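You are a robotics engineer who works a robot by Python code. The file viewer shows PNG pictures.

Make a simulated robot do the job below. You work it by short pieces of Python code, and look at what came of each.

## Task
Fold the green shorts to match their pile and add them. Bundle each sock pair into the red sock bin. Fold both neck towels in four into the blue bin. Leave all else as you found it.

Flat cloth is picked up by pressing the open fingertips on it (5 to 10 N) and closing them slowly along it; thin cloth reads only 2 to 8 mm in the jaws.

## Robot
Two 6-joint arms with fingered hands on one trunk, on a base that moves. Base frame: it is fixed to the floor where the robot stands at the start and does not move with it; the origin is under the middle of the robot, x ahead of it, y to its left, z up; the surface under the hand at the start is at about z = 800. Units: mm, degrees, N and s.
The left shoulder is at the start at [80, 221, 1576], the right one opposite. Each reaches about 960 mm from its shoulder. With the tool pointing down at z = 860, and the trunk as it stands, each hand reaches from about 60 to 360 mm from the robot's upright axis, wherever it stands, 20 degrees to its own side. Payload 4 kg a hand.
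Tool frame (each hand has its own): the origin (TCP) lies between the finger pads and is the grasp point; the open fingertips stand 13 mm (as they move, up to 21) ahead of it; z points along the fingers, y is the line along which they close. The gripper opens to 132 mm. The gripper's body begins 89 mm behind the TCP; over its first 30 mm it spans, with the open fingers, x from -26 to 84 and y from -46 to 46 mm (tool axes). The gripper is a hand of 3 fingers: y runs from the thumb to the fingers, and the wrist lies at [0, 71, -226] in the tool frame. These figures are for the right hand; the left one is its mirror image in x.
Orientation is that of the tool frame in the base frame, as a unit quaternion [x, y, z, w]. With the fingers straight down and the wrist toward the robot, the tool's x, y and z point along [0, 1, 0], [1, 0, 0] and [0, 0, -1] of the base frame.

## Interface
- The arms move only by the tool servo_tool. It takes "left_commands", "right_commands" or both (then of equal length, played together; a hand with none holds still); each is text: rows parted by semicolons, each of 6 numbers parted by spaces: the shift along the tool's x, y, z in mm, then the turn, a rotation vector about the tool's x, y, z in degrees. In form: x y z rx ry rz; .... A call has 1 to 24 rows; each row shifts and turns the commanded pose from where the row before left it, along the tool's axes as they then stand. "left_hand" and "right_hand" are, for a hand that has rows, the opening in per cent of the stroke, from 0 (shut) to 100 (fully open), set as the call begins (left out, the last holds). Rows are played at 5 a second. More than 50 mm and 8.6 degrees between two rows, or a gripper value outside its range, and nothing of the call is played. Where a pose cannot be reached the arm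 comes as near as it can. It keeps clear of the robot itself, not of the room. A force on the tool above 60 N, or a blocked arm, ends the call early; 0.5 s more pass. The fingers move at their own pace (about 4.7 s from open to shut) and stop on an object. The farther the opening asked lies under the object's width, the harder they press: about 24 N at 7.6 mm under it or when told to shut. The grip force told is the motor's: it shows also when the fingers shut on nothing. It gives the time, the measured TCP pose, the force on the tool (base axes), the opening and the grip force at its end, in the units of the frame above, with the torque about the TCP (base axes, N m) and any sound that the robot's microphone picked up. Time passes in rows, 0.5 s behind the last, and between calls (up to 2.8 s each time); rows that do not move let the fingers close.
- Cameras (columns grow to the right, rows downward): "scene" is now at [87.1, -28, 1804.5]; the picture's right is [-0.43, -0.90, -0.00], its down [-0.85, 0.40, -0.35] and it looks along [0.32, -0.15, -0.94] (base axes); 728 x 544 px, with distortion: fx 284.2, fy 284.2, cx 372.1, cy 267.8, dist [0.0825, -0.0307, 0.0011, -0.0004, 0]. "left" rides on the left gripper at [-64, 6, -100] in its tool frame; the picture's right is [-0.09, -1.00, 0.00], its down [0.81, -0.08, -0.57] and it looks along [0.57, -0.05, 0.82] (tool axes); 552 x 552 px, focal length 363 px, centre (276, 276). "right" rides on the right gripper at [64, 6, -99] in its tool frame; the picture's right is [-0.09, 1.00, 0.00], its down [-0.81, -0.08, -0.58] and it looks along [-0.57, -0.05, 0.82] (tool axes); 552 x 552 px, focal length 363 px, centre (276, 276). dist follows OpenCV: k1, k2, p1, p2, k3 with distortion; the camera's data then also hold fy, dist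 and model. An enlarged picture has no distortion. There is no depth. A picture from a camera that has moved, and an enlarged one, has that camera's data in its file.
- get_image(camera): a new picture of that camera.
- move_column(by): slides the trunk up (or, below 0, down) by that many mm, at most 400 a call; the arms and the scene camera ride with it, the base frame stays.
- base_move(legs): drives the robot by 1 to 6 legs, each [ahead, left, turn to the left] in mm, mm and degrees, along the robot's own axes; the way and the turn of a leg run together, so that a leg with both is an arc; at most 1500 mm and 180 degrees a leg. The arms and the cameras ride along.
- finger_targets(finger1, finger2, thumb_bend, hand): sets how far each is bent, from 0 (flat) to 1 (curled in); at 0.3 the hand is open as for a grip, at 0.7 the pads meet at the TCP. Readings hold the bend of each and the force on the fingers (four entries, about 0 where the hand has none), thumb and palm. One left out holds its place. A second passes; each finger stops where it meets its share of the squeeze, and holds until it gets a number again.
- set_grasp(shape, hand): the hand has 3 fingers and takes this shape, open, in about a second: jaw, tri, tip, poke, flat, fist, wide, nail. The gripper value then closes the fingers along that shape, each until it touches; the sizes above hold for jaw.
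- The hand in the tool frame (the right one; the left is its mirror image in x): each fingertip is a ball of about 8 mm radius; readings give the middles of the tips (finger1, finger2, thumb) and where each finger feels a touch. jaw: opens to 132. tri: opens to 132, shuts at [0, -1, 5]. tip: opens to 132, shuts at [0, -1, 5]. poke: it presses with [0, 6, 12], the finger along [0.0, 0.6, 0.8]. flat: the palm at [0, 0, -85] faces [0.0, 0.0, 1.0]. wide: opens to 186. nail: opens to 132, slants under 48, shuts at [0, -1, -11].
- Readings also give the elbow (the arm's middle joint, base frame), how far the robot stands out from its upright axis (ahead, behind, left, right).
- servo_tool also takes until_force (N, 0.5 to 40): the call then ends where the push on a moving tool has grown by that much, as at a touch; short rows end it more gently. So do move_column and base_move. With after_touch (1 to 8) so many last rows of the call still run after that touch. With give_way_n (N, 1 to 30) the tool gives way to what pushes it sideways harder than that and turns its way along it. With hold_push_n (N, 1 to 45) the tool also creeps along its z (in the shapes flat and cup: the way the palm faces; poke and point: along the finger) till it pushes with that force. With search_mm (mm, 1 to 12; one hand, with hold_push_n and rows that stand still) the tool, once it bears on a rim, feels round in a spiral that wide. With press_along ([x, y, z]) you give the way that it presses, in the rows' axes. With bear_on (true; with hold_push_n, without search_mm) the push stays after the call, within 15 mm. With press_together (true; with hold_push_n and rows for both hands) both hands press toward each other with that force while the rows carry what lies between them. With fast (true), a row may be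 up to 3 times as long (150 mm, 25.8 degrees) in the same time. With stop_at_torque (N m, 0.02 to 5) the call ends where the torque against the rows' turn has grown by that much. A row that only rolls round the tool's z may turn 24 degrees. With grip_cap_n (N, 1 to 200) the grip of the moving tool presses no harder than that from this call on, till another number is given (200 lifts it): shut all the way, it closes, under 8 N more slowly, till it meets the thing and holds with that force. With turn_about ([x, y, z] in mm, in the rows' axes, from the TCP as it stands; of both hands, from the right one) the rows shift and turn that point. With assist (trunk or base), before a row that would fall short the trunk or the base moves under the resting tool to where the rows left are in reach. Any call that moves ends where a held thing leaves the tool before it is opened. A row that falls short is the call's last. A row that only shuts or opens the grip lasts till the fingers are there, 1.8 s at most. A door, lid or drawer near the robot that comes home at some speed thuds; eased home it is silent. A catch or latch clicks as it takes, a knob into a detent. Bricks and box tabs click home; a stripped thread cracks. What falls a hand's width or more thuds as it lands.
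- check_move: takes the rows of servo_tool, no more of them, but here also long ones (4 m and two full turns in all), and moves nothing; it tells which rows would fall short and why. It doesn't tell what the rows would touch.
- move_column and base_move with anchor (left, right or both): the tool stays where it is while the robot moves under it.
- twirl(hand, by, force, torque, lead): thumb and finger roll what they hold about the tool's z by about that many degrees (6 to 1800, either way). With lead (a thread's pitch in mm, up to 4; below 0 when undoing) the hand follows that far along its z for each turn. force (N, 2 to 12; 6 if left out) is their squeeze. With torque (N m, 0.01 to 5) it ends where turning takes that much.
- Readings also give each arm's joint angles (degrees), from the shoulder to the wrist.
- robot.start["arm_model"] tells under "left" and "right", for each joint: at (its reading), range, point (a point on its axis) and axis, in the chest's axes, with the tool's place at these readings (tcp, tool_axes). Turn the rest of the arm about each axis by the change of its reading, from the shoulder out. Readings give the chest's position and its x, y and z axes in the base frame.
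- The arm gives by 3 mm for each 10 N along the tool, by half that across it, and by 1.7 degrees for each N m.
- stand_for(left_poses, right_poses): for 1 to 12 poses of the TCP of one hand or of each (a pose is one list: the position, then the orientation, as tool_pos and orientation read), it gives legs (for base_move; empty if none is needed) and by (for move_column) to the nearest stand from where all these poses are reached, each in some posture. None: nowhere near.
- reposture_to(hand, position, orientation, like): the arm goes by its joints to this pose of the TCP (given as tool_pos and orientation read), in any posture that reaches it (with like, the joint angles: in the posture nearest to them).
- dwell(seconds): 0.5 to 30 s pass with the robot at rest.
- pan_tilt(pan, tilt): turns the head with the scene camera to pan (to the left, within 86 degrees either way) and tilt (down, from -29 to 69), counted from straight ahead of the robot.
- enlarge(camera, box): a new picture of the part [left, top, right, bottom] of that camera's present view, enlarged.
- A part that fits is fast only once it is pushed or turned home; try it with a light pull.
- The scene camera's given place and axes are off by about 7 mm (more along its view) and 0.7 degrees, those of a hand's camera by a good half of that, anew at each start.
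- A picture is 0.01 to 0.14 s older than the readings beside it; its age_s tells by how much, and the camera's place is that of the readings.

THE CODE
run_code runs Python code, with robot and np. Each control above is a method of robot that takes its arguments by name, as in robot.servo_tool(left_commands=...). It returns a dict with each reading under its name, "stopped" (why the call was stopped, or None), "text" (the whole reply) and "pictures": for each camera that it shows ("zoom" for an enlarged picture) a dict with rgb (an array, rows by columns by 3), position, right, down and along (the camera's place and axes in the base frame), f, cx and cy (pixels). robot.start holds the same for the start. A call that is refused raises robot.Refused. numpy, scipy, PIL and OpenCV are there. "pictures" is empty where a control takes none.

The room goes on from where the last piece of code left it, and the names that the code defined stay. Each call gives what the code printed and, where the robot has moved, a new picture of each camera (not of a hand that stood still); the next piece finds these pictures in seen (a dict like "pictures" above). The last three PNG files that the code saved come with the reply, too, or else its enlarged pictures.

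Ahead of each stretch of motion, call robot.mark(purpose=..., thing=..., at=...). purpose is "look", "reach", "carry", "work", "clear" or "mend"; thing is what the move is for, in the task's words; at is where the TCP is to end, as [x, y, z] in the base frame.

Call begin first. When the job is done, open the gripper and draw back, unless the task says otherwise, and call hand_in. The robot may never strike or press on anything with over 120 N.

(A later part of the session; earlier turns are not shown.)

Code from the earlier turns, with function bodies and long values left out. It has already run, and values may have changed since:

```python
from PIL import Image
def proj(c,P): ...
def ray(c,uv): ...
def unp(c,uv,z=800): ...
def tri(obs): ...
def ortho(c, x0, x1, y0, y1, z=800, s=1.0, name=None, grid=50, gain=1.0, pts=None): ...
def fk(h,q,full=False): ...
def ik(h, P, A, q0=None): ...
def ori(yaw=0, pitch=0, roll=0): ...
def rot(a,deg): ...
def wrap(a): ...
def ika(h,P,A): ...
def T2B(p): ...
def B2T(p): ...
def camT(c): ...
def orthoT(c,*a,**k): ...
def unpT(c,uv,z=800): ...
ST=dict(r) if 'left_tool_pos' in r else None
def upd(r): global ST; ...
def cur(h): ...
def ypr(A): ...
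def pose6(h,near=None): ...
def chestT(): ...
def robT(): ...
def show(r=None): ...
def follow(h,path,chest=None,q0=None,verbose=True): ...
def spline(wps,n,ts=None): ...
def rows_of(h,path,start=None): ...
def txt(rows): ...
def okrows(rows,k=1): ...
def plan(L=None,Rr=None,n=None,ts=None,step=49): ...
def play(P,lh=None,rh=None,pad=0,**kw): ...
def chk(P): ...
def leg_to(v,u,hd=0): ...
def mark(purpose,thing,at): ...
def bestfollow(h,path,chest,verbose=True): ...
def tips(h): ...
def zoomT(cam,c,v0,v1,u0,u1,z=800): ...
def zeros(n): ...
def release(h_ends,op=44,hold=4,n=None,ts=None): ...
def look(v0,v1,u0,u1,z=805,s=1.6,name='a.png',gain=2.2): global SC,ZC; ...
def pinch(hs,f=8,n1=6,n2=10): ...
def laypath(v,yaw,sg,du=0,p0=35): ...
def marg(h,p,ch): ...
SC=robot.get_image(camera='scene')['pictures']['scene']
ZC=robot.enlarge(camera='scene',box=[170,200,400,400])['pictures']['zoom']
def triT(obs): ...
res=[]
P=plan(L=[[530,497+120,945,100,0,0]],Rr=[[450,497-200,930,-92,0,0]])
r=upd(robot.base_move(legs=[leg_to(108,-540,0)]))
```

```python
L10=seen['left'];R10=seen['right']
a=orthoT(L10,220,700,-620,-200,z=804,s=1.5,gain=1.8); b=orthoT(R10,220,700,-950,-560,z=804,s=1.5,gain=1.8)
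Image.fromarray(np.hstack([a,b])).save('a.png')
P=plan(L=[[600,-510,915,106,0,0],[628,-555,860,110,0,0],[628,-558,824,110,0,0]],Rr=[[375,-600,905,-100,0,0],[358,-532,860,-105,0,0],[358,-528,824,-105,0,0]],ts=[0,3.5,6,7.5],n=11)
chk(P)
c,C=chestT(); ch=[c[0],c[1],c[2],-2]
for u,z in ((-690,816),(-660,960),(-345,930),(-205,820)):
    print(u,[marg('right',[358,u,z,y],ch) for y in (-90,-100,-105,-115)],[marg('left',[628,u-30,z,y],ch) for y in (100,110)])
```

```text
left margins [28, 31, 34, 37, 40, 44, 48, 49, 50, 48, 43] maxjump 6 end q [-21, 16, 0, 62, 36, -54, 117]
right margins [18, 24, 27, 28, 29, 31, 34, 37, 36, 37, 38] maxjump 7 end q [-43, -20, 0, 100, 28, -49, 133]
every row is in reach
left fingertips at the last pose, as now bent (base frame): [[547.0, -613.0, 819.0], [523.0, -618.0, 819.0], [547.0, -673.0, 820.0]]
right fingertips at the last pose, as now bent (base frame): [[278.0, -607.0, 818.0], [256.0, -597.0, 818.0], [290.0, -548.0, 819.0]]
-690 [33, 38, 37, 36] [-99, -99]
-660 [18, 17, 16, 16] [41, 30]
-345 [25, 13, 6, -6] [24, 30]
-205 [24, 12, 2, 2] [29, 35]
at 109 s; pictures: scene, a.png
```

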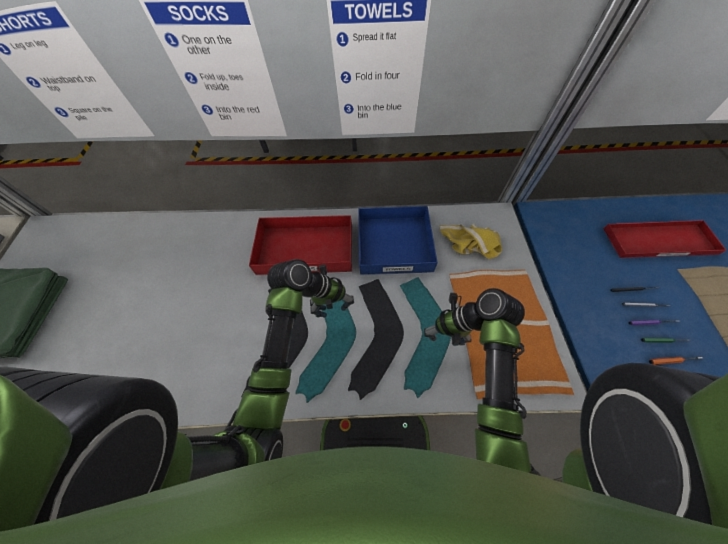

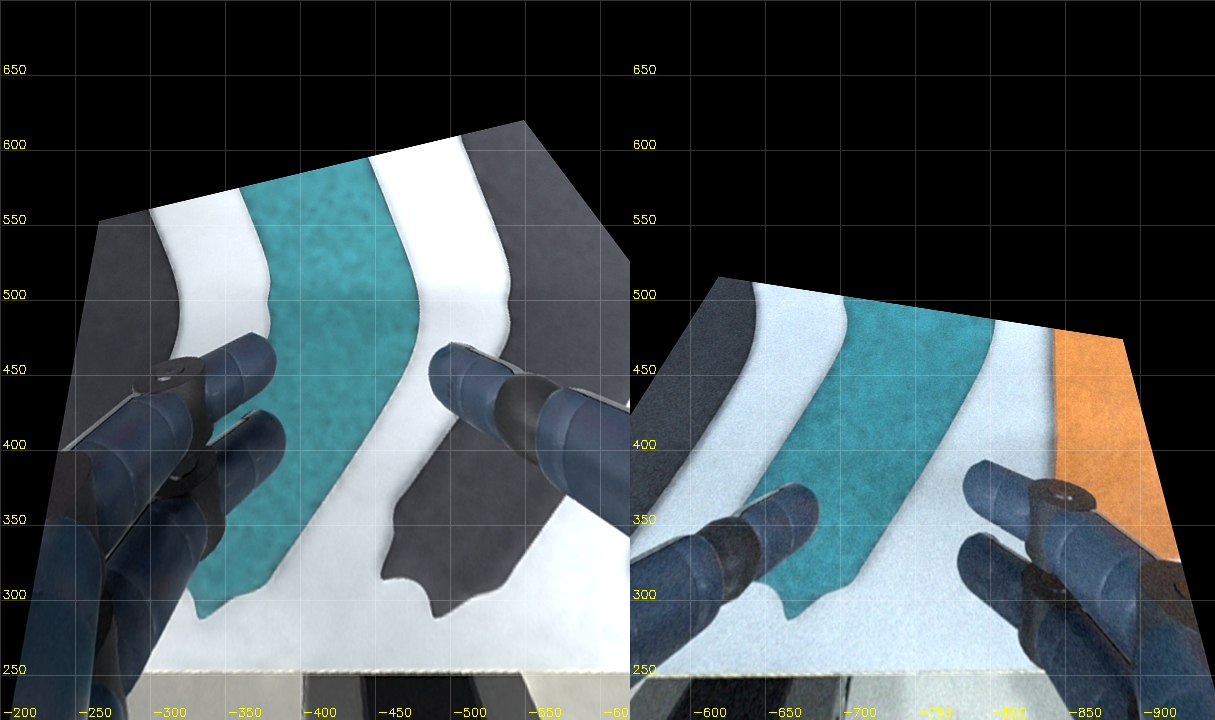

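```python
def camT(c):
    d=dict(c)
    for k in ['position','right','down','along']: d[k]=B2T(c[k])
    if d['position'][2]>1420: d['position']=d['position']+np.array([7,10,0])
    return d
mark("reach","black sock",[362,-519,818])
P=plan(L=[[600,-505,915,106,0,0],[632,-546,860,110,0,0],[632,-548,822,110,0,0]],Rr=[[380,-590,905,-97,0,0],[362,-523,860,-98,0,0],[362,-519,822,-98,0,0]],ts=[0,3.5,6,7.5],n=11)
r=play(P); show(r)
print(tips('left').round(),tips('right').round())
```

```text
stopped: None | sound []
t 111.8 robot [  89.5 -532.7   -2. ] cz 1510.1
left [ 631.7 -549.2  822.2  110.    -0.1    0.2] F [0.1, 0.4, -0.1] w 42.7 g 0.2 q [-19, 15, 0, 63, 36, -55, 116]
right [ 361.9 -520.   822.3  -98.1   -0.2   -0. ] F [-0.4, -0.1, 0.4] w 42.4 g 0.0 q [-44, -18, 0, 98, 32, -52, 126]
[[ 633. -517.  817.]
 [ 610. -527.  817.]
 [ 642. -577.  819.]] [[ 369. -550.  818.]
 [ 346. -547.  817.]
 [ 366. -490.  819.]]
at 112 s; pictures: scene, right, left
```

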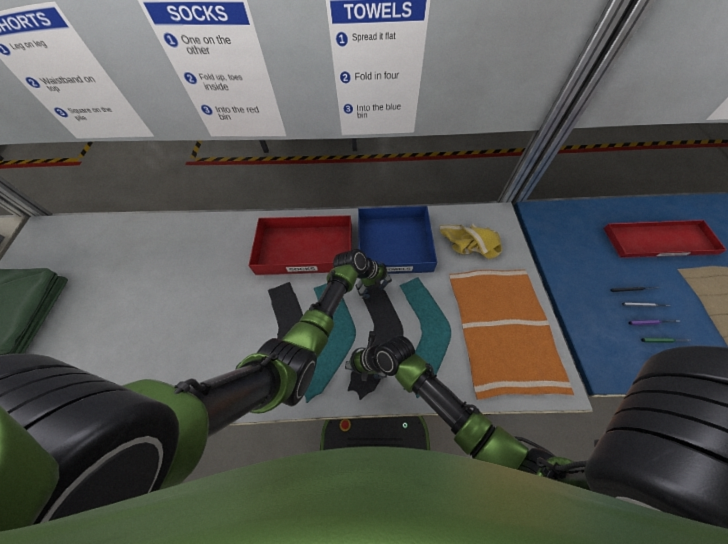

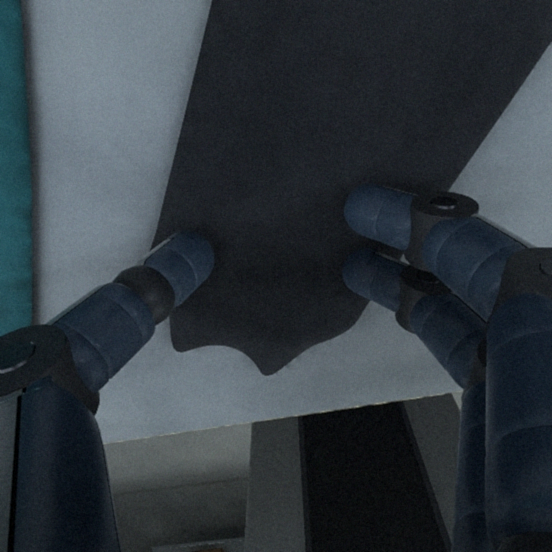

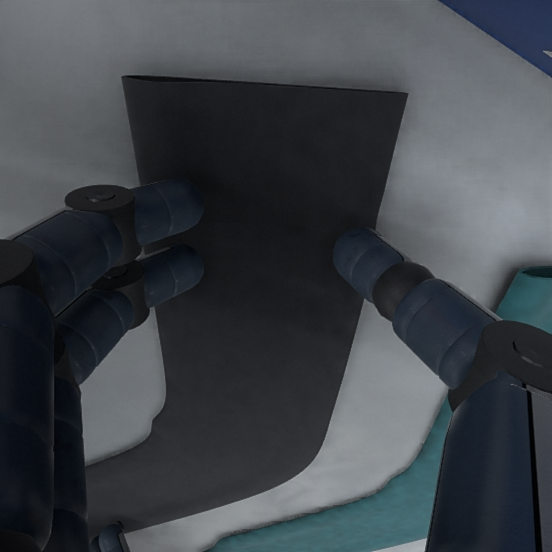

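```python
S_tow=robot.get_image(camera='scene')['pictures']['scene']
Z_or=zoomT('scene',S_tow,220,760,-1200,-790); Z_ye=zoomT('scene',S_tow,700,1000,-1130,-790)
r=pinch(['left','right'],f=7,n2=8)
mark("carry","black sock onto its mate",[362,-202,826])
def pairpath(v,u0,u1,yaw): return [[v,u0+5,870,yaw,0,0],[v,u0+60,950,yaw,0,0],[v,u1-165,955,yaw,0,0],[v,u1-110,925,yaw,0,0],[v,u1-45,865,yaw,0,0],[v,u1,828,yaw,0,0]]
P=plan(L=pairpath(632,-548,-221,110),Rr=pairpath(362,-519,-202,-98),ts=[0,2,5,8,10.5,14,17],n=18)
chk(P)
if ST['left_width']<12 and ST['right_width']<12:
    r=play({h:p[:10] for h,p in P.items()}); show(r)
```

```text
stopped: None | sound []
t 113.3 robot [  89.5 -532.7   -2. ] cz 1510.3
left [ 632.1 -549.8  814.9  110.     0.1    0.2] F [-2.0, 1.1, 7.6] w 43.2 g 0.1 q [-19, 16, 0, 60, 37, -54, 115]
right [ 361.5 -519.9  815.5  -98.1   -0.     0.1] F [0.1, -1.1, 8.3] w 43.2 g 0.1 q [-44, -17, 0, 97, 32, -51, 126]
stopped: None | sound []
t 118.3 robot [  89.5 -532.7   -2. ] cz 1510.1
left [ 632.1 -549.5  812.5  110.    -0.1   -0.1] F [-0.3, -0.5, 6.0] w 7.5 g 24.0 q [-19, 16, 0, 60, 37, -53, 114]
right [ 362.4 -519.4  815.8  -98.1   -0.2    0.1] F [0.1, -0.5, 7.6] w 0.0 g 23.8 q [-44, -17, 0, 97, 32, -51, 125]
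left margins [47, 51, 48, 42, 37, 35, 32, 29, 27, 27, 27, 28, 29, 30, 31, 31, 32, 33] maxjump 7 end q [22, 15, 0, 64, 41, -81, 82]
right margins [44, 40, 36, 31, 27, 23, 20, 17, 15, 14, 14, 14, 13, 13, 14, 14, 15, 16] maxjump 8 end q [-70, 28, 0, 44, 16, -33, 156]
right hand would fall short: row 8, 9, 10, 11, 14, 16 (row 8: the arm would meet the other arm; short by 13.0 mm and 0.0 degrees; no clear posture reaches the last pose from here; it does with the base 71.0 mm ahead and 71.0 to the left; with assist the robot looks for a place from which the rows are in reach)
left fingertips at the last pose, as now bent (base frame): [[605.0, -310.0, 823.0], [582.0, -315.0, 823.0], [596.0, -325.0, 824.0]]
right fingertips at the last pose, as now bent (base frame): [[338.0, -263.0, 818.0], [315.0, -255.0, 818.0], [330.0, -246.0, 819.0]]
stopped: None | sound ['right hand out of reach, approached as far as the arm can: row 8 (row 8: the arm would meet the other arm; short by 13.0 mm and 0.0 degrees)']
t 120.8 robot [  89.5 -532.7   -2. ] cz 1510.1
left [ 631.5 -398.3  951.4  110.     0.1   -0. ] F [0.0, -0.6, 0.3] w 7.3 g 23.5 q [0, 8, 0, 95, 36, -86, 115]
right [ 361.3 -391.6  950.8  -98.1    0.3    0. ] F [0.4, -0.6, -1.0] w 0.0 g 24.0 q [-60, -4, 0, 108, 16, -67, 154]
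at 121 s; pictures: scene, right, left, 130_zoom.png, 131_zoom.png
```

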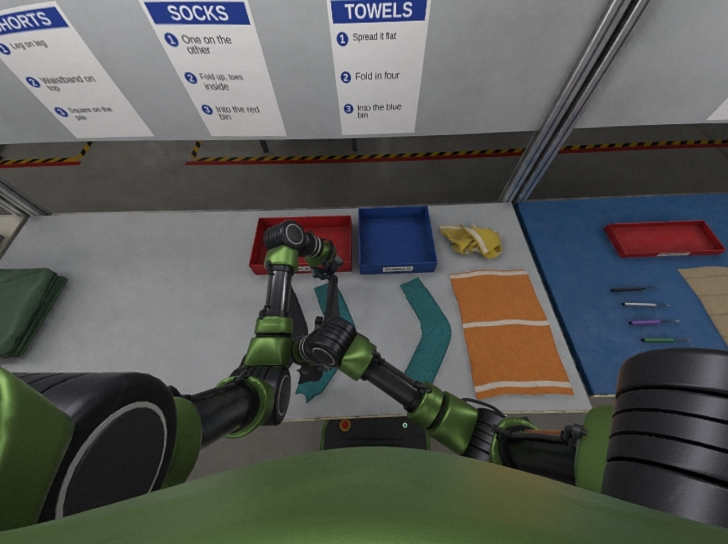

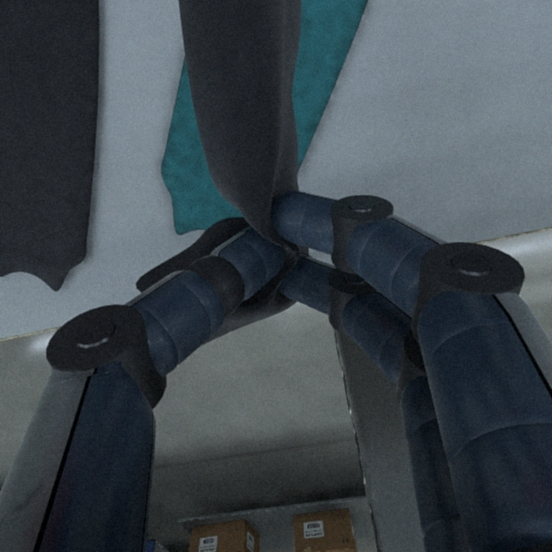

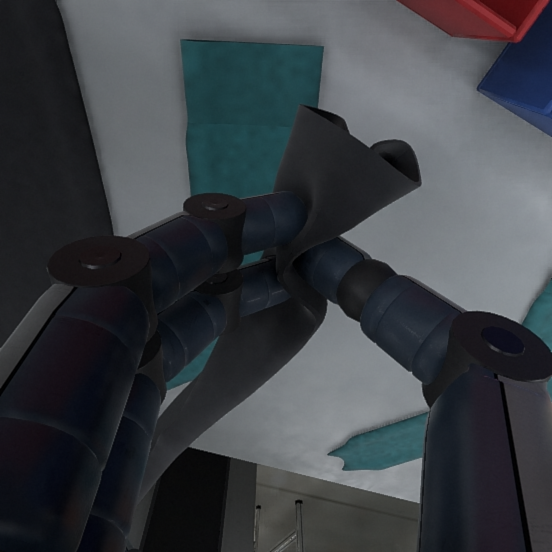

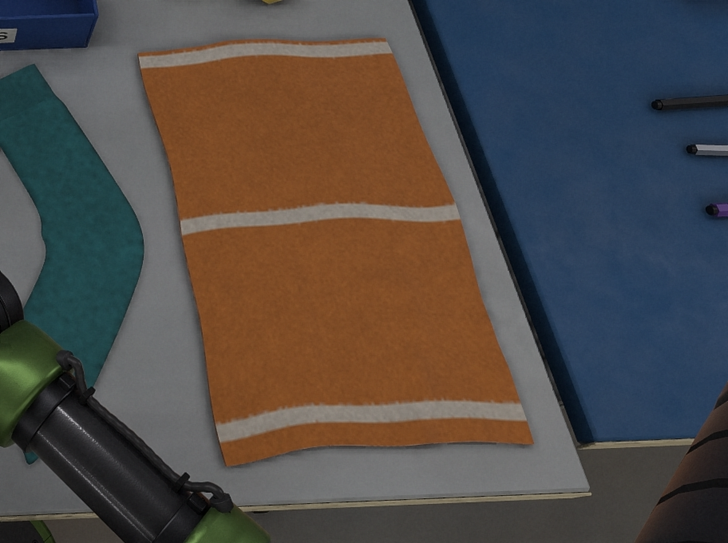

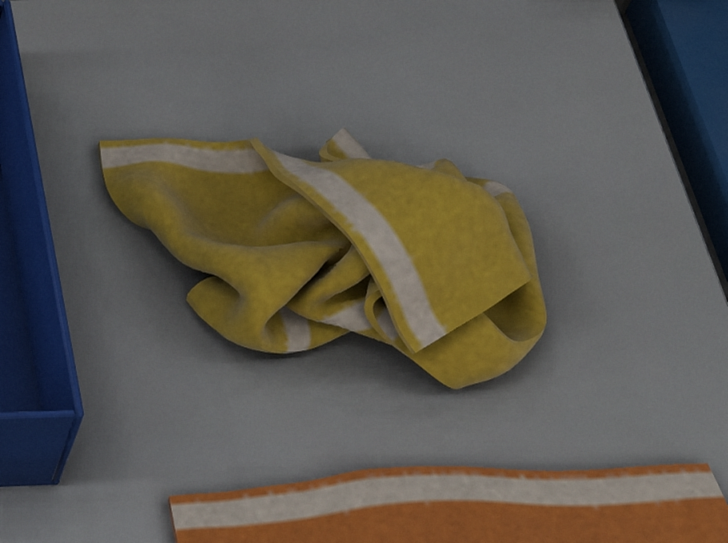

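```python
def chk(P,quiet=False):
    ok=True
    for h,p in P.items():
        ms,_=follow(h,p,verbose=not quiet); ok&=min(ms)>=0
    n=len(next(iter(P.values())))
    if n>24:
        idx=np.unique(np.linspace(0,n-1,24).round().astype(int)); P={h:p[idx] for h,p in P.items()}
    r=robot.check_move(**{h+'_commands':txt(rows_of(h,p)) for h,p in P.items()})
    t=[l for l in r['text'].split('\n') if 'fingertips at the last' not in l]
    print(' | '.join(t)[:700])
    return 'every row is in reach' in r['text']
def go(P,**kw):
    if not chk(P): print('NOT PLAYED'); return None
    r=play(P,**kw); show(r); return r
r=upd(robot.base_move(legs=[leg_to(100,-335,0)],anchor="both")); show(r)
P=plan(L=[[632,-335,930,110,0,0],[632,-266,865,110,0,0],[632,-221,828,110,0,0]],Rr=[[362,-316,930,-98,0,0],[362,-247,865,-98,0,0],[362,-202,828,-98,0,0]],ts=[0,3,6.5,9.5],n=11)
r=go(P)
look(220,780,-520,-80,z=806,s=1.8,gain=2.6)
```

```text
stopped: None | sound []
t 128.7 robot [  99.8 -337.2    0.2] cz 1510.1
left [ 631.3 -396.3  951.7  110.2   -0.    -0.1] F [-0.3, 0.7, 0.1] w 7.3 g 24.4 q [-27, 15, 0, 85, 28, -70, 134]
right [ 361.4 -390.3  950.5  -97.4    0.4   -0.2] F [-0.3, 0.5, 0.4] w 0.0 g 24.0 q [-29, -28, 0, 127, 32, -75, 125]
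left margins [39, 42, 43, 43, 44, 45, 46, 47, 47, 48, 48] maxjump 4 end q [-6, 10, 0, 70, 40, -66, 104]
right margins [21, 23, 26, 29, 30, 29, 28, 27, 26, 25, 25] maxjump 5 end q [-58, -6, 0, 89, 21, -47, 147]
every row is in reach
stopped: None | sound []
t 131.7 robot [  99.8 -337.2    0.2] cz 1510.1
left [ 632.3 -220.7  827.9  110.2   -0.1   -0.1] F [-0.7, -0.3, 0.4] w 7.3 g 24.2 q [-6, 9, 0, 72, 39, -66, 104]
right [ 362.1 -201.6  827.6  -97.9   -0.     0.1] F [0.2, -0.2, 0.0] w 0.0 g 24.2 q [-59, -6, 0, 89, 20, -47, 148]
at 132 s; pictures: scene, right, left, a.png
```

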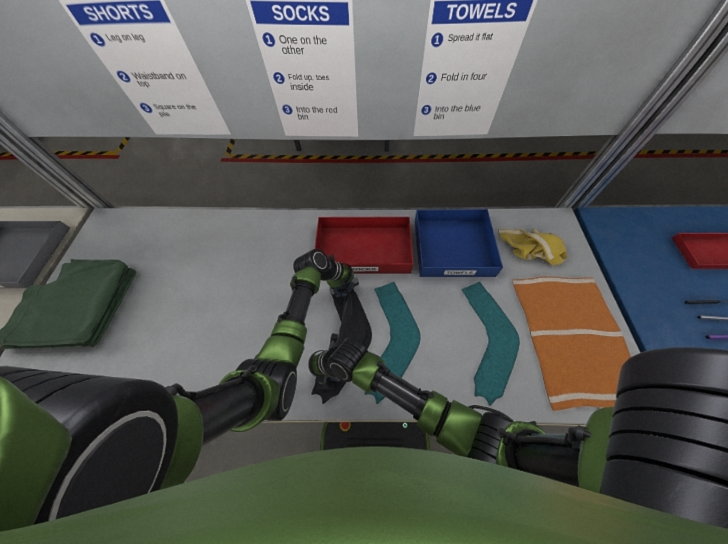

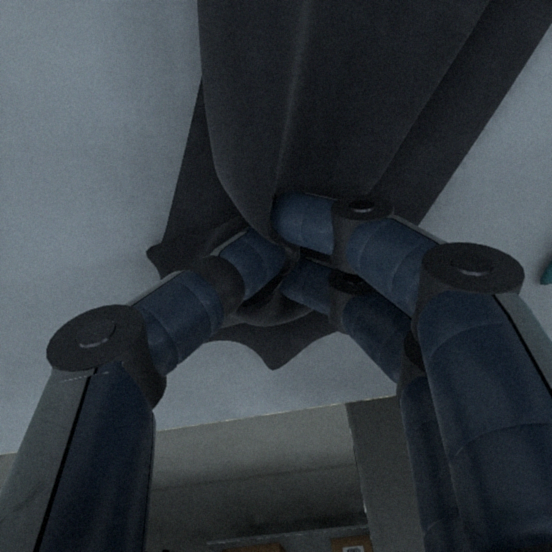

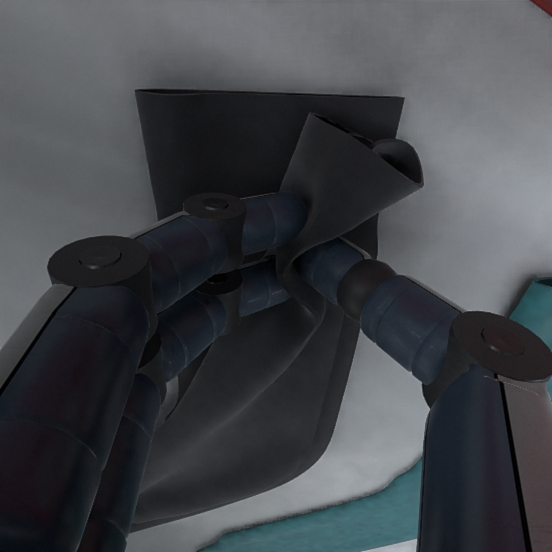

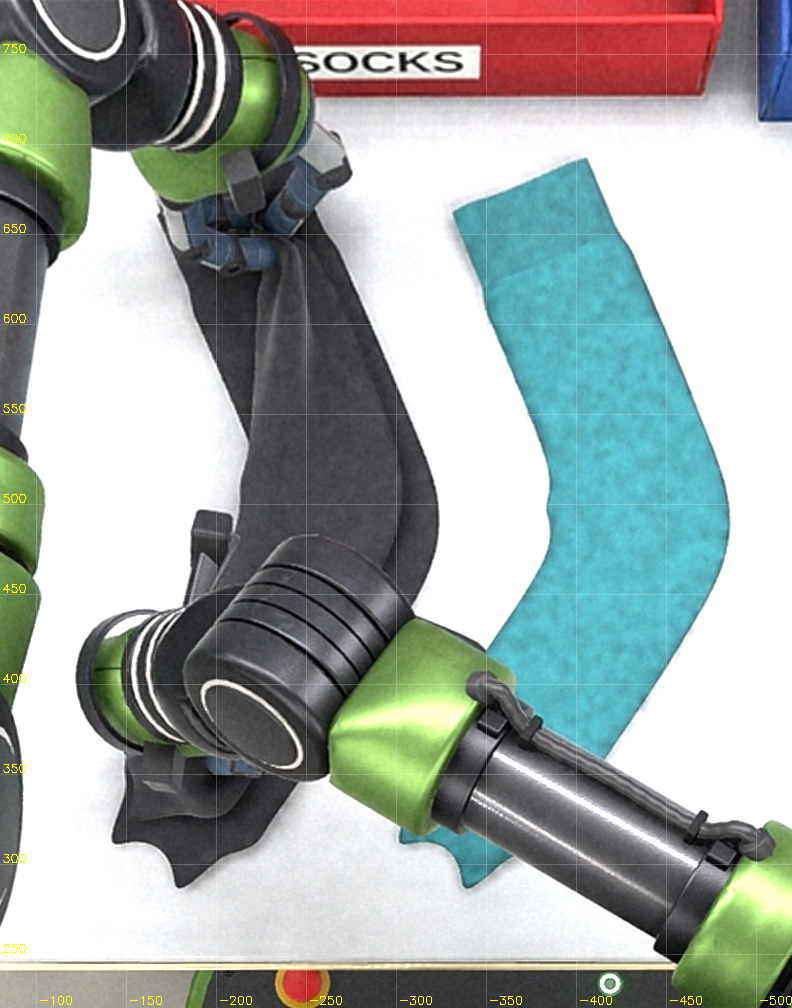

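```python
mark("clear","black socks",[632,-221,900])
P=plan(L=[[632,-222,818,110,0,0]],Rr=[[362,-203,819,-98,0,0]],n=2)
r=play(P); show(r)
r=upd(robot.servo_tool(left_commands=zeros(8),right_commands=zeros(8),left_hand=38,right_hand=38)); show(r)
P=plan(L=[[632,-220,860,110,0,0],[640,-150,920,110,0,0]],Rr=[[362,-203,860,-98,0,0],[350,-280,905,-105,0,0]],n=5)
r=go(P)
look(220,780,-520,-80,z=808,s=1.8,gain=2.6)
```

```text
stopped: None | sound []
t 132.7 robot [  99.8 -337.2    0.2] cz 1510.2
left [ 631.1 -221.5  818.3  109.8   -0.1    0. ] F [-0.3, 0.3, 0.7] w 7.3 g 24.1 q [-6, 10, 0, 69, 40, -65, 102]
right [ 362.  -202.4  819.9  -97.8   -0.1    0.1] F [0.5, 1.1, 2.1] w 0.0 g 23.5 q [-59, -6, 0, 88, 21, -46, 147]
stopped: None | sound []
t 135.1 robot [  99.8 -337.2    0.2] cz 1510.1
left [ 631.2 -221.5  818.2  109.8   -0.1    0. ] F [-0.2, 0.0, 0.2] w 50.5 g 0.2 q [-6, 10, 0, 69, 40, -65, 102]
right [ 361.9 -202.8  819.1  -97.9   -0.     0.1] F [0.0, 0.7, 0.6] w 30.7 g 0.6 q [-59, -6, 0, 88, 21, -46, 147]
left margins [45, 42, 38, 34, 30] maxjump 6 end q [3, 9, 0, 87, 38, -84, 107]
right margins [23, 22, 20, 19, 18] maxjump 6 end q [-53, -19, 0, 113, 17, -57, 154]
every row is in reach
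stopped: None | sound []
t 137.4 robot [  99.8 -337.2    0.2] cz 1510.1
left [ 640.1 -151.3  919.9  109.9    0.3    0.3] F [0.0, -0.4, -0.3] w 50.6 g 0.0 q [4, 9, 0, 88, 38, -85, 107]
right [ 349.7 -280.1  905.5 -104.9   -0.    -0.4] F [0.0, 0.4, -0.6] w 50.3 g 0.1 q [-54, -19, 0, 114, 16, -57, 155]
at 137 s; pictures: scene, right, left, a.png
```

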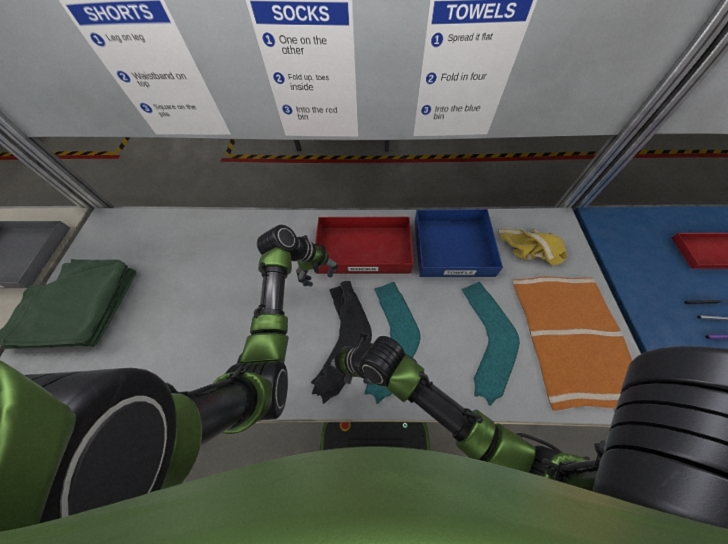

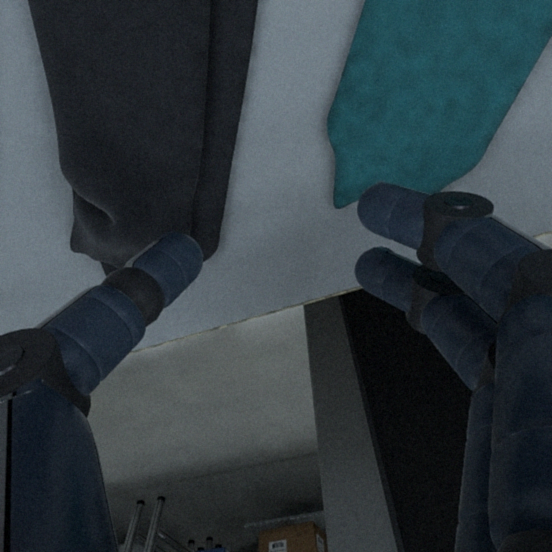

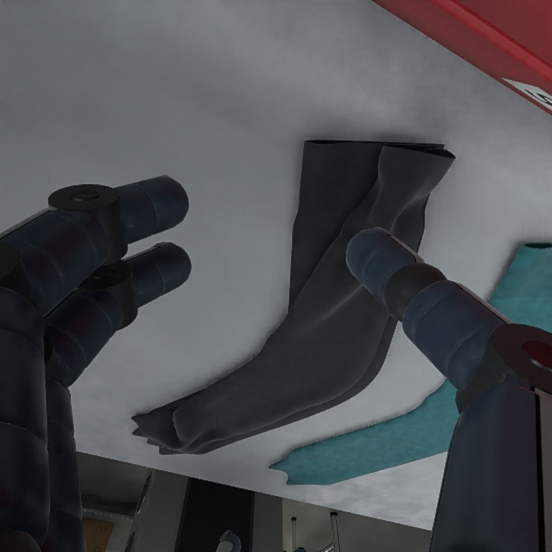

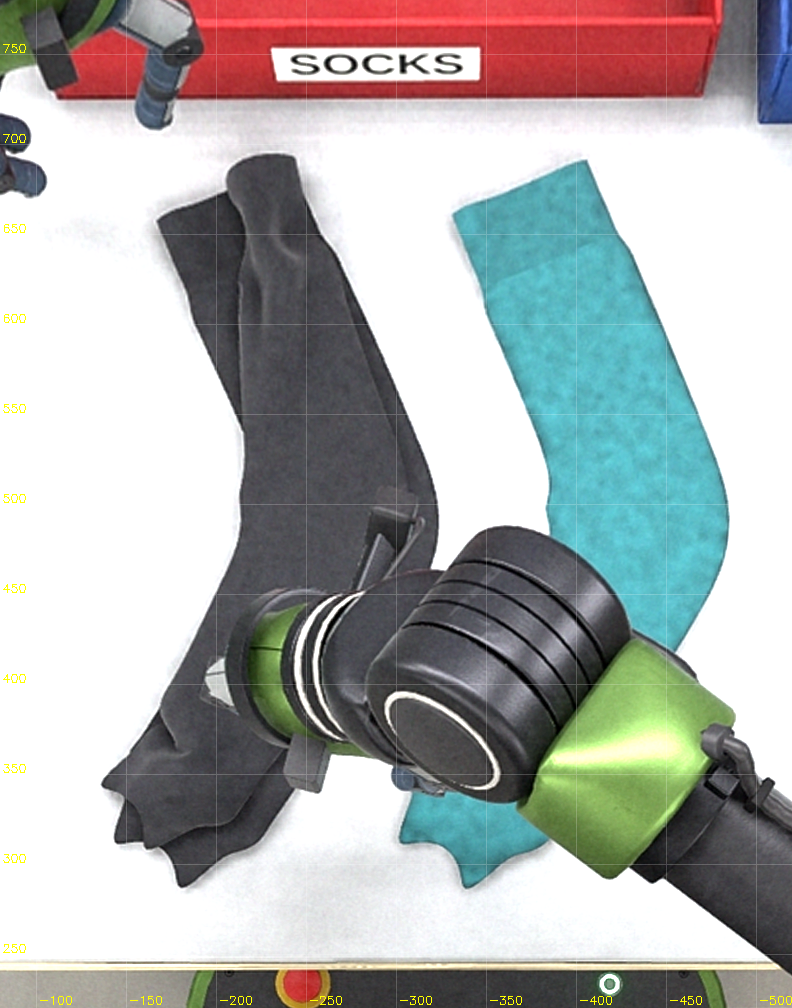

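```python
c,C=chestT(); print(c)
for cz in (1560,1510,1450,1420):
    ch=[c[0],c[1],cz,0]; print(cz)
    for h in ('right','left'):
        print(' ',h,'A',[marg(h,p,ch) for p in ([460,-252,816,-8],[480,-252,870,-8,10],[600,-255,975,-8,25],[540,-252,900,-8,35],[490,-252,840,-8,42])],
          'B',[marg(h,p,ch) for p in ([575,-245,822,15],[575,-245,900,10,15],[650,-230,1000,0,35],[905,-205,990,0,45],[900,-205,940,0,42],[815,-205,850,0,27])])
Zbin=zoomT('scene',SC,700,1020,-850,-70)
Image.fromarray(np.clip(Zbin['rgb']*2.0,0,255).astype(np.uint8)).save('a.png')
orthoT(Zbin,680,1000,-850,-70,z=872,s=1.5,name='b.png',gain=2);
```

```text
[ 101.06451874 -335.32295336 1510.1       ]
1560
  right A [21, 15, 9, 27, 42] B [-99, 12, 14, -99, -99, -99]
  left A [5, 3, 0, 23, 43] B [15, 6, 8, -99, -99, -99]
1510
  right A [11, 7, 1, 18, 33] B [-99, 3, 6, -99, -99, -99]
  left A [-3, -5, -7, 15, 35] B [3, -2, 0, 23, -99, -99]
1450
  right A [1, -1, -7, 9, 23] B [1, -6, -2, -99, -99, -99]
  left A [-14, -15, -17, 5, 25] B [-7, -11, -9, 23, 23, 15]
1420
  right A [-3, -6, -11, 4, 18] B [-5, -11, -6, -99, -99, -99]
  left A [-19, -20, -21, 0, 20] B [-11, -16, -14, 18, 24, 18]
at 137 s; pictures: a.png, b.png
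```

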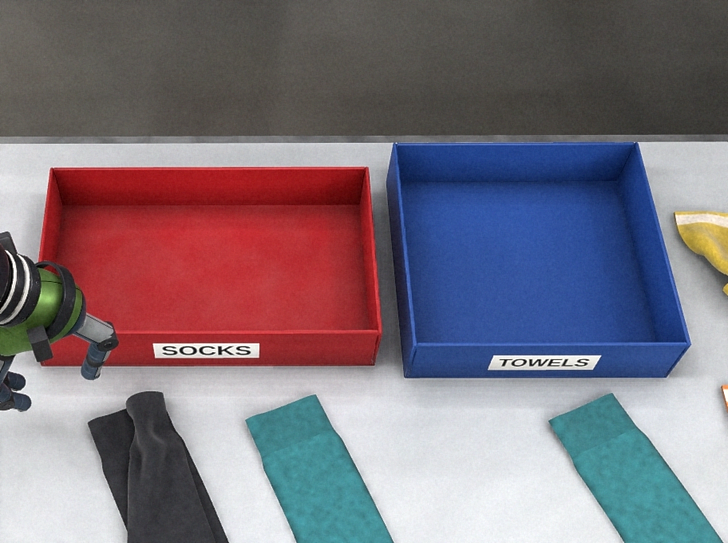

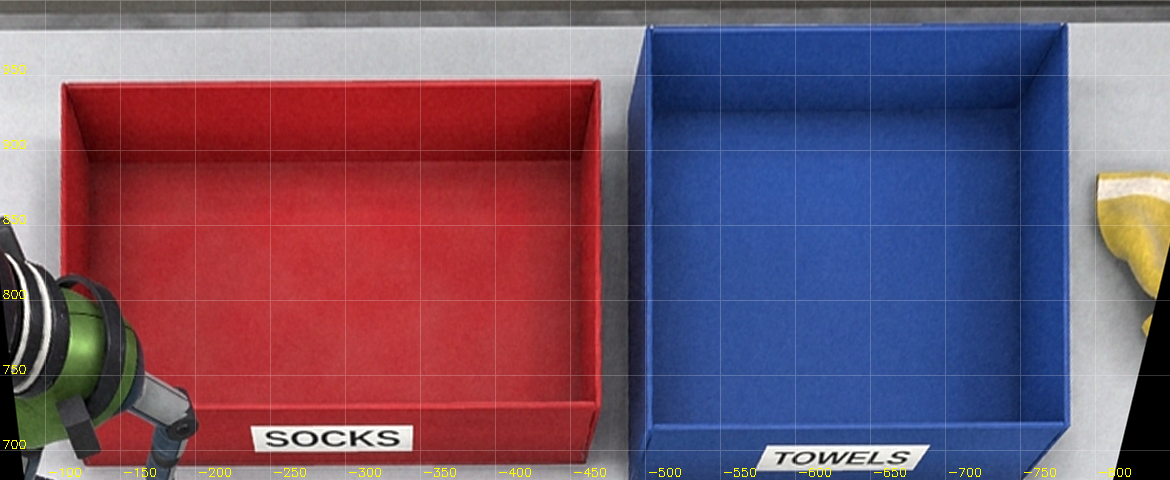

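```python
mark("reach","black socks, fold line",[455,-257,820])
P=plan(L=[[600,-30,900,15,15,0]],Rr=[[440,-260,880,-30,0,0],[455,-257,826,-8,0,0]],n=None,ts=None) if False else None
PL=plan(L=[[600,-30,900,20,18,0]],n=15)['left']
PR=plan(Rr=[[440,-262,880,-32,0,0],[455,-257,826,-8,0,0]],n=15,ts=[0,3,4.2])['right']
r=go({'left':PL,'right':PR},lh=35,rh=35)
print(tips('right').round())
```

```text
left margins [26, 22, 18, 15, 11, 8, 6, 3, 1, 0, -1, -2, -2, -2, -1] maxjump 8 end q [11, 7, 0, 88, 4, -117, 10]
right margins [30, 37, 39, 38, 33, 29, 25, 21, 17, 14, 11, 9, 8, 8, 8] maxjump 13 end q [-39, 13, 0, 66, 30, -106, 49]
left hand would fall short: row 11, 12, 13 (row 11: joint 5 at its end (1 is at the shoulder); short by 5.0 mm and 3.0 degrees; the last pose is in reach with the trunk moved by 50.0 mm; with assist the robot looks for a place from which the rows are in reach)
NOT PLAYED
[[ 353. -316.  900.]
 [ 330. -308.  900.]
 [ 359. -247.  902.]]
at 137 s; pictures: scene
```

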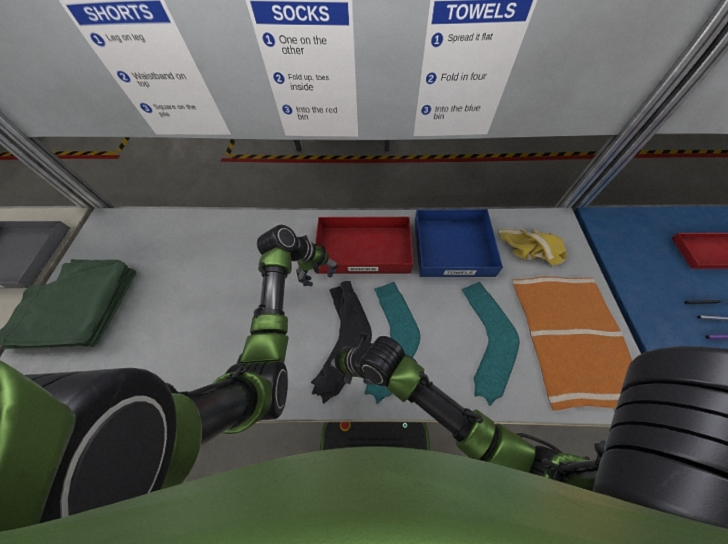

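```python
PL=plan(L=[[600,-30,890,25,24,0]],n=15)['left']
r=go({'left':PL,'right':PR},lh=35,rh=35)
print(tips('right').round())
orthoT(ZC,260,720,-400,-100,z=808,s=2,name='a.png',gain=2.6,pts=tips('right'));
```

```text
left margins [26, 22, 19, 16, 13, 11, 8, 7, 5, 4, 3, 3, 3, 4, 5] maxjump 7 end q [10, 4, 0, 91, 4, -110, 16]
right margins [30, 37, 39, 38, 33, 29, 25, 21, 17, 14, 11, 9, 8, 8, 8] maxjump 13 end q [-39, 13, 0, 66, 30, -106, 49]
every row is in reach
stopped: None | sound []
t 141.0 robot [  99.8 -337.2    0.2] cz 1510.1
left [599.8 -29.7 890.3  25.4  24.   -0.1] F [1.5, 0.8, -0.3] w 46.3 g 0.0 q [10, 3, 0, 92, 4, -110, 16]
right [ 454.9 -257.1  825.9   -8.3   -0.1   -0.2] F [-0.7, 0.2, -0.3] w 45.6 g 0.1 q [-40, 13, 0, 67, 30, -106, 50]
[[ 488. -250.  819.]
 [ 484. -273.  821.]
 [ 423. -253.  822.]]
at 141 s; pictures: scene, right, left, a.png
```

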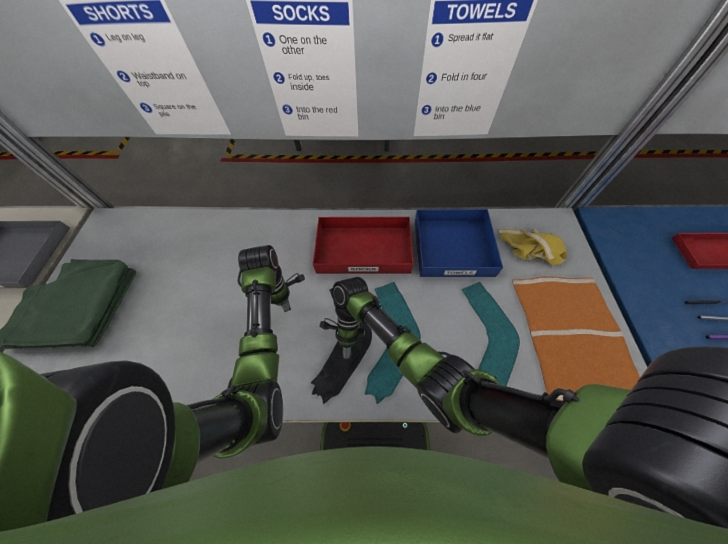

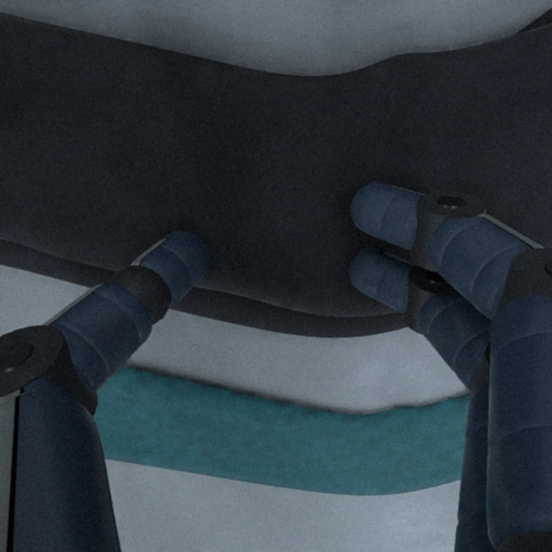

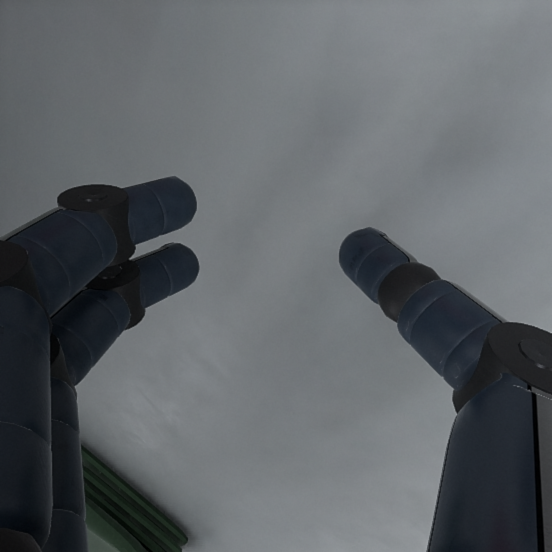

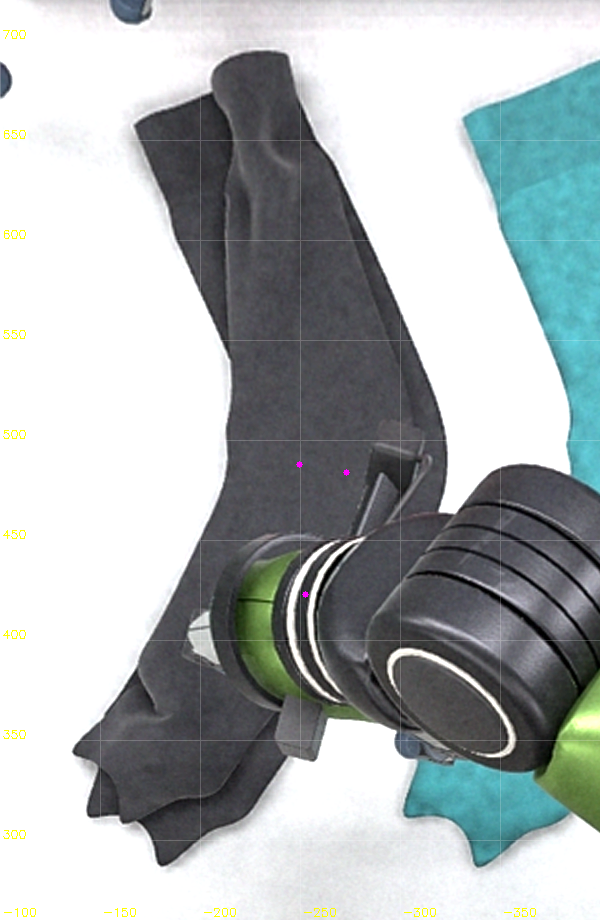

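```python
mark("work","black socks, fold the toes in",[665,-228,968])
r=pinch(['right'],f=8,n1=7,n2=8)
P=plan(Rr=[[470,-255,860,-8,6,0],[560,-243,935,-8,24,0],[660,-228,968,-8,32,0]],ts=[0,1.5,4.5,7.5],n=10)
r=go(P)
```

```text
stopped: None | sound []
t 142.6 robot [  99.8 -337.3    0.2] cz 1510.2
left [599.7 -29.8 890.3  25.4  24.   -0.1] F [1.5, 0.6, -0.5] w 46.3 g 0.0 q [10, 3, 0, 91, 4, -110, 16]
right [ 455.4 -257.1  817.4   -8.4    0.    -0.2] F [-1.0, -1.1, 8.8] w 45.4 g 0.1 q [-40, 13, 0, 64, 30, -105, 49]
stopped: None | sound []
t 147.0 robot [  99.8 -337.2    0.2] cz 1510.1
left [599.7 -29.7 890.5  25.4  24.   -0.1] F [1.6, 0.4, -0.5] w 46.3 g 0.0 q [10, 3, 0, 91, 4, -110, 16]
right [ 455.8 -256.1  817.7   -8.3    0.    -0.2] F [0.8, -0.3, 8.1] w 0.6 g 23.9 q [-40, 14, 0, 64, 30, -105, 49]
right margins [8, 6, 5, 5, 5, 6, 7, 8, 9, 11] maxjump 6 end q [-38, 25, 0, 73, 6, -103, 47]
every row is in reach
stopped: None | sound []
t 150.0 robot [  99.8 -337.2    0.2] cz 1510.1
left [599.9 -29.4 890.2  25.4  24.   -0.1] F [1.3, 0.6, -0.8] w 46.3 g 0.0 q [10, 3, 0, 92, 4, -110, 16]
right [ 659.7 -228.6  964.7   -7.8   32.1    0.3] F [-2.9, 0.0, 1.7] w 0.6 g 23.5 q [-38, 25, 0, 73, 6, -103, 47]
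at 150 s; pictures: scene, right
```

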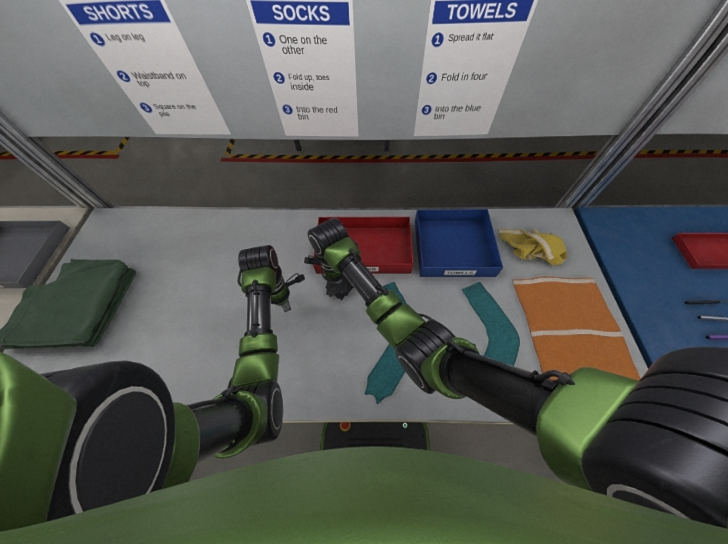

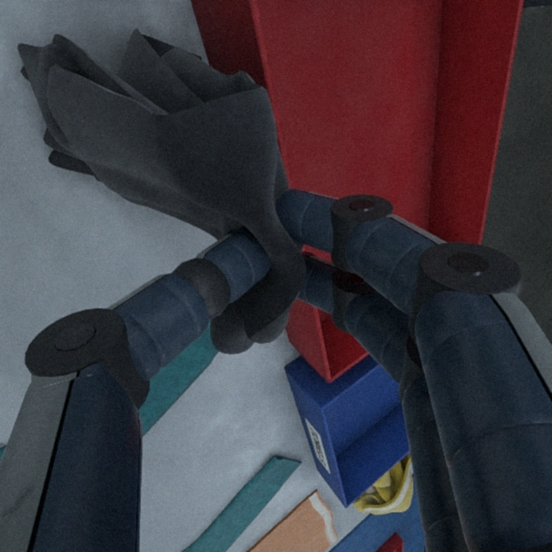

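```python
R11=seen['right']; SC=seen['scene']
Zc=robot.enlarge(camera='scene',box=[305,255,385,315])['pictures']['zoom']
Image.fromarray(np.clip(Zc['rgb']*2.5,0,255).astype(np.uint8)).save('a.png')
Zr=robot.enlarge(camera='right',box=[0,0,300,300])['pictures']['zoom']
Image.fromarray(np.clip(Zr['rgb']*2.5,0,255).astype(np.uint8)).save('b.png')
for z in (804,820,840): print(z,unpT(R11,[[20,45],[58,35],[50,160],[135,30]],z).round().tolist())
```

```text
804 [[626.0, -156.0, 804.0], [645.0, -156.0, 804.0], [610.0, -209.0, 804.0], [683.0, -163.0, 804.0]]
820 [[626.0, -156.0, 820.0], [643.0, -156.0, 820.0], [610.0, -206.0, 820.0], [679.0, -163.0, 820.0]]
840 [[625.0, -157.0, 840.0], [641.0, -157.0, 840.0], [611.0, -202.0, 840.0], [674.0, -162.0, 840.0]]
at 150 s; pictures: a.png, b.png
```

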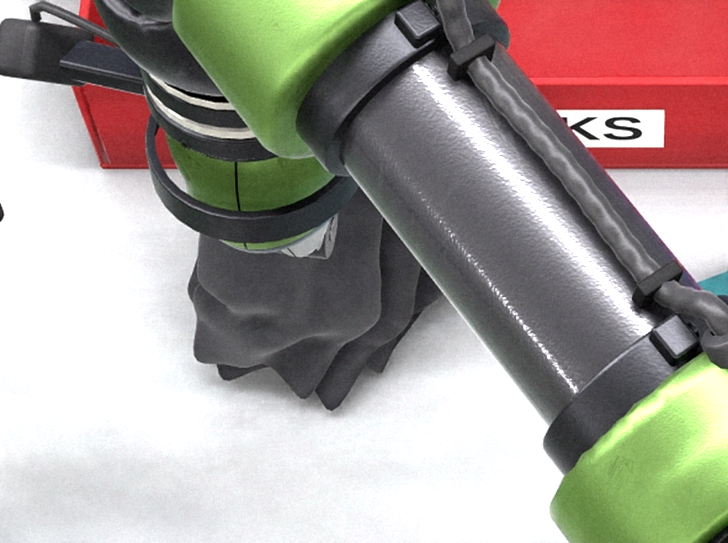

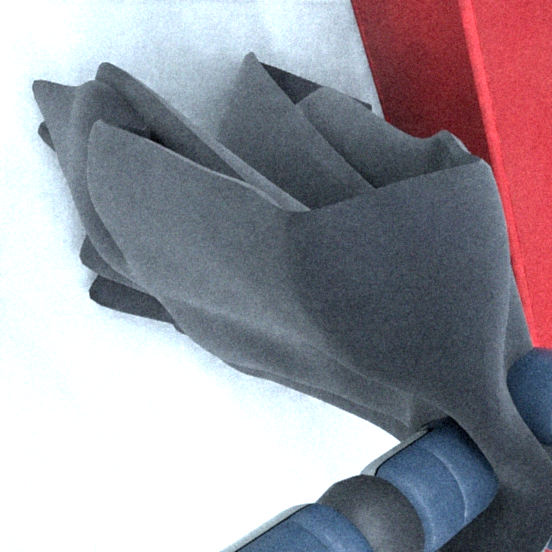

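```python
for a,b in [((332,408),(90,293)),((305,398),(81,265)),((332,408),(81,265)),((224,378),(38,130)),((197,358),(34,82)),((305,398),(90,293))]:
    print(a,b,triT([(Zc,a),(Zr,b)]))
```

```text
(332, 408) (90, 293) (array([ 612.2, -211. ,  811.8]), array([4.4, 4.4]))
(305, 398) (81, 265) (array([ 614. , -201.5,  818.6]), array([3.7, 3.7]))
(332, 408) (81, 265) (array([ 615.1, -207.4,  801.7]), array([7.2, 7.2]))
(224, 378) (38, 130) (array([ 621.8, -169.1,  821.3]), array([3.9, 3.9]))
(197, 358) (34, 82) (array([ 626.3, -159.6,  830.8]), array([3.7, 3.7]))
(305, 398) (90, 293) (array([ 611.2, -204.9,  828.4]), array([1.2, 1.2]))
at 150 s; pictures: none, as the robot has not moved
```

```python
mark("work","black socks, fold the toes in",[420,-255,836])
P=plan(Rr=[[600,-235,950,-8,33,0],[535,-242,922,-8,36,0],[470,-250,878,-8,40,0],[420,-255,837,-8,42,0]],n=12)
r=go(P)
look(330,720,-400,-100,z=812,s=2.2,gain=2.8)
```

```text
right margins [11, 11, 11, 12, 14, 16, 19, 21, 24, 27, 30, 33] maxjump 4 end q [-65, -5, 0, 87, -2, -82, 73]
every row is in reach
stopped: None | sound []
t 153.0 robot [  99.8 -337.2    0.2] cz 1510.1
left [599.8 -29.8 890.4  25.4  24.   -0.1] F [2.0, 0.8, -1.0] w 46.3 g 0.1 q [10, 3, 0, 91, 4, -110, 16]
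right [ 418.8 -255.7  838.    -8.    41.9   -0.4] F [-2.1, -0.1, 3.2] w 0.6 g 23.3 q [-66, -4, 0, 87, -2, -83, 74]
at 153 s; pictures: scene, right, a.png
```

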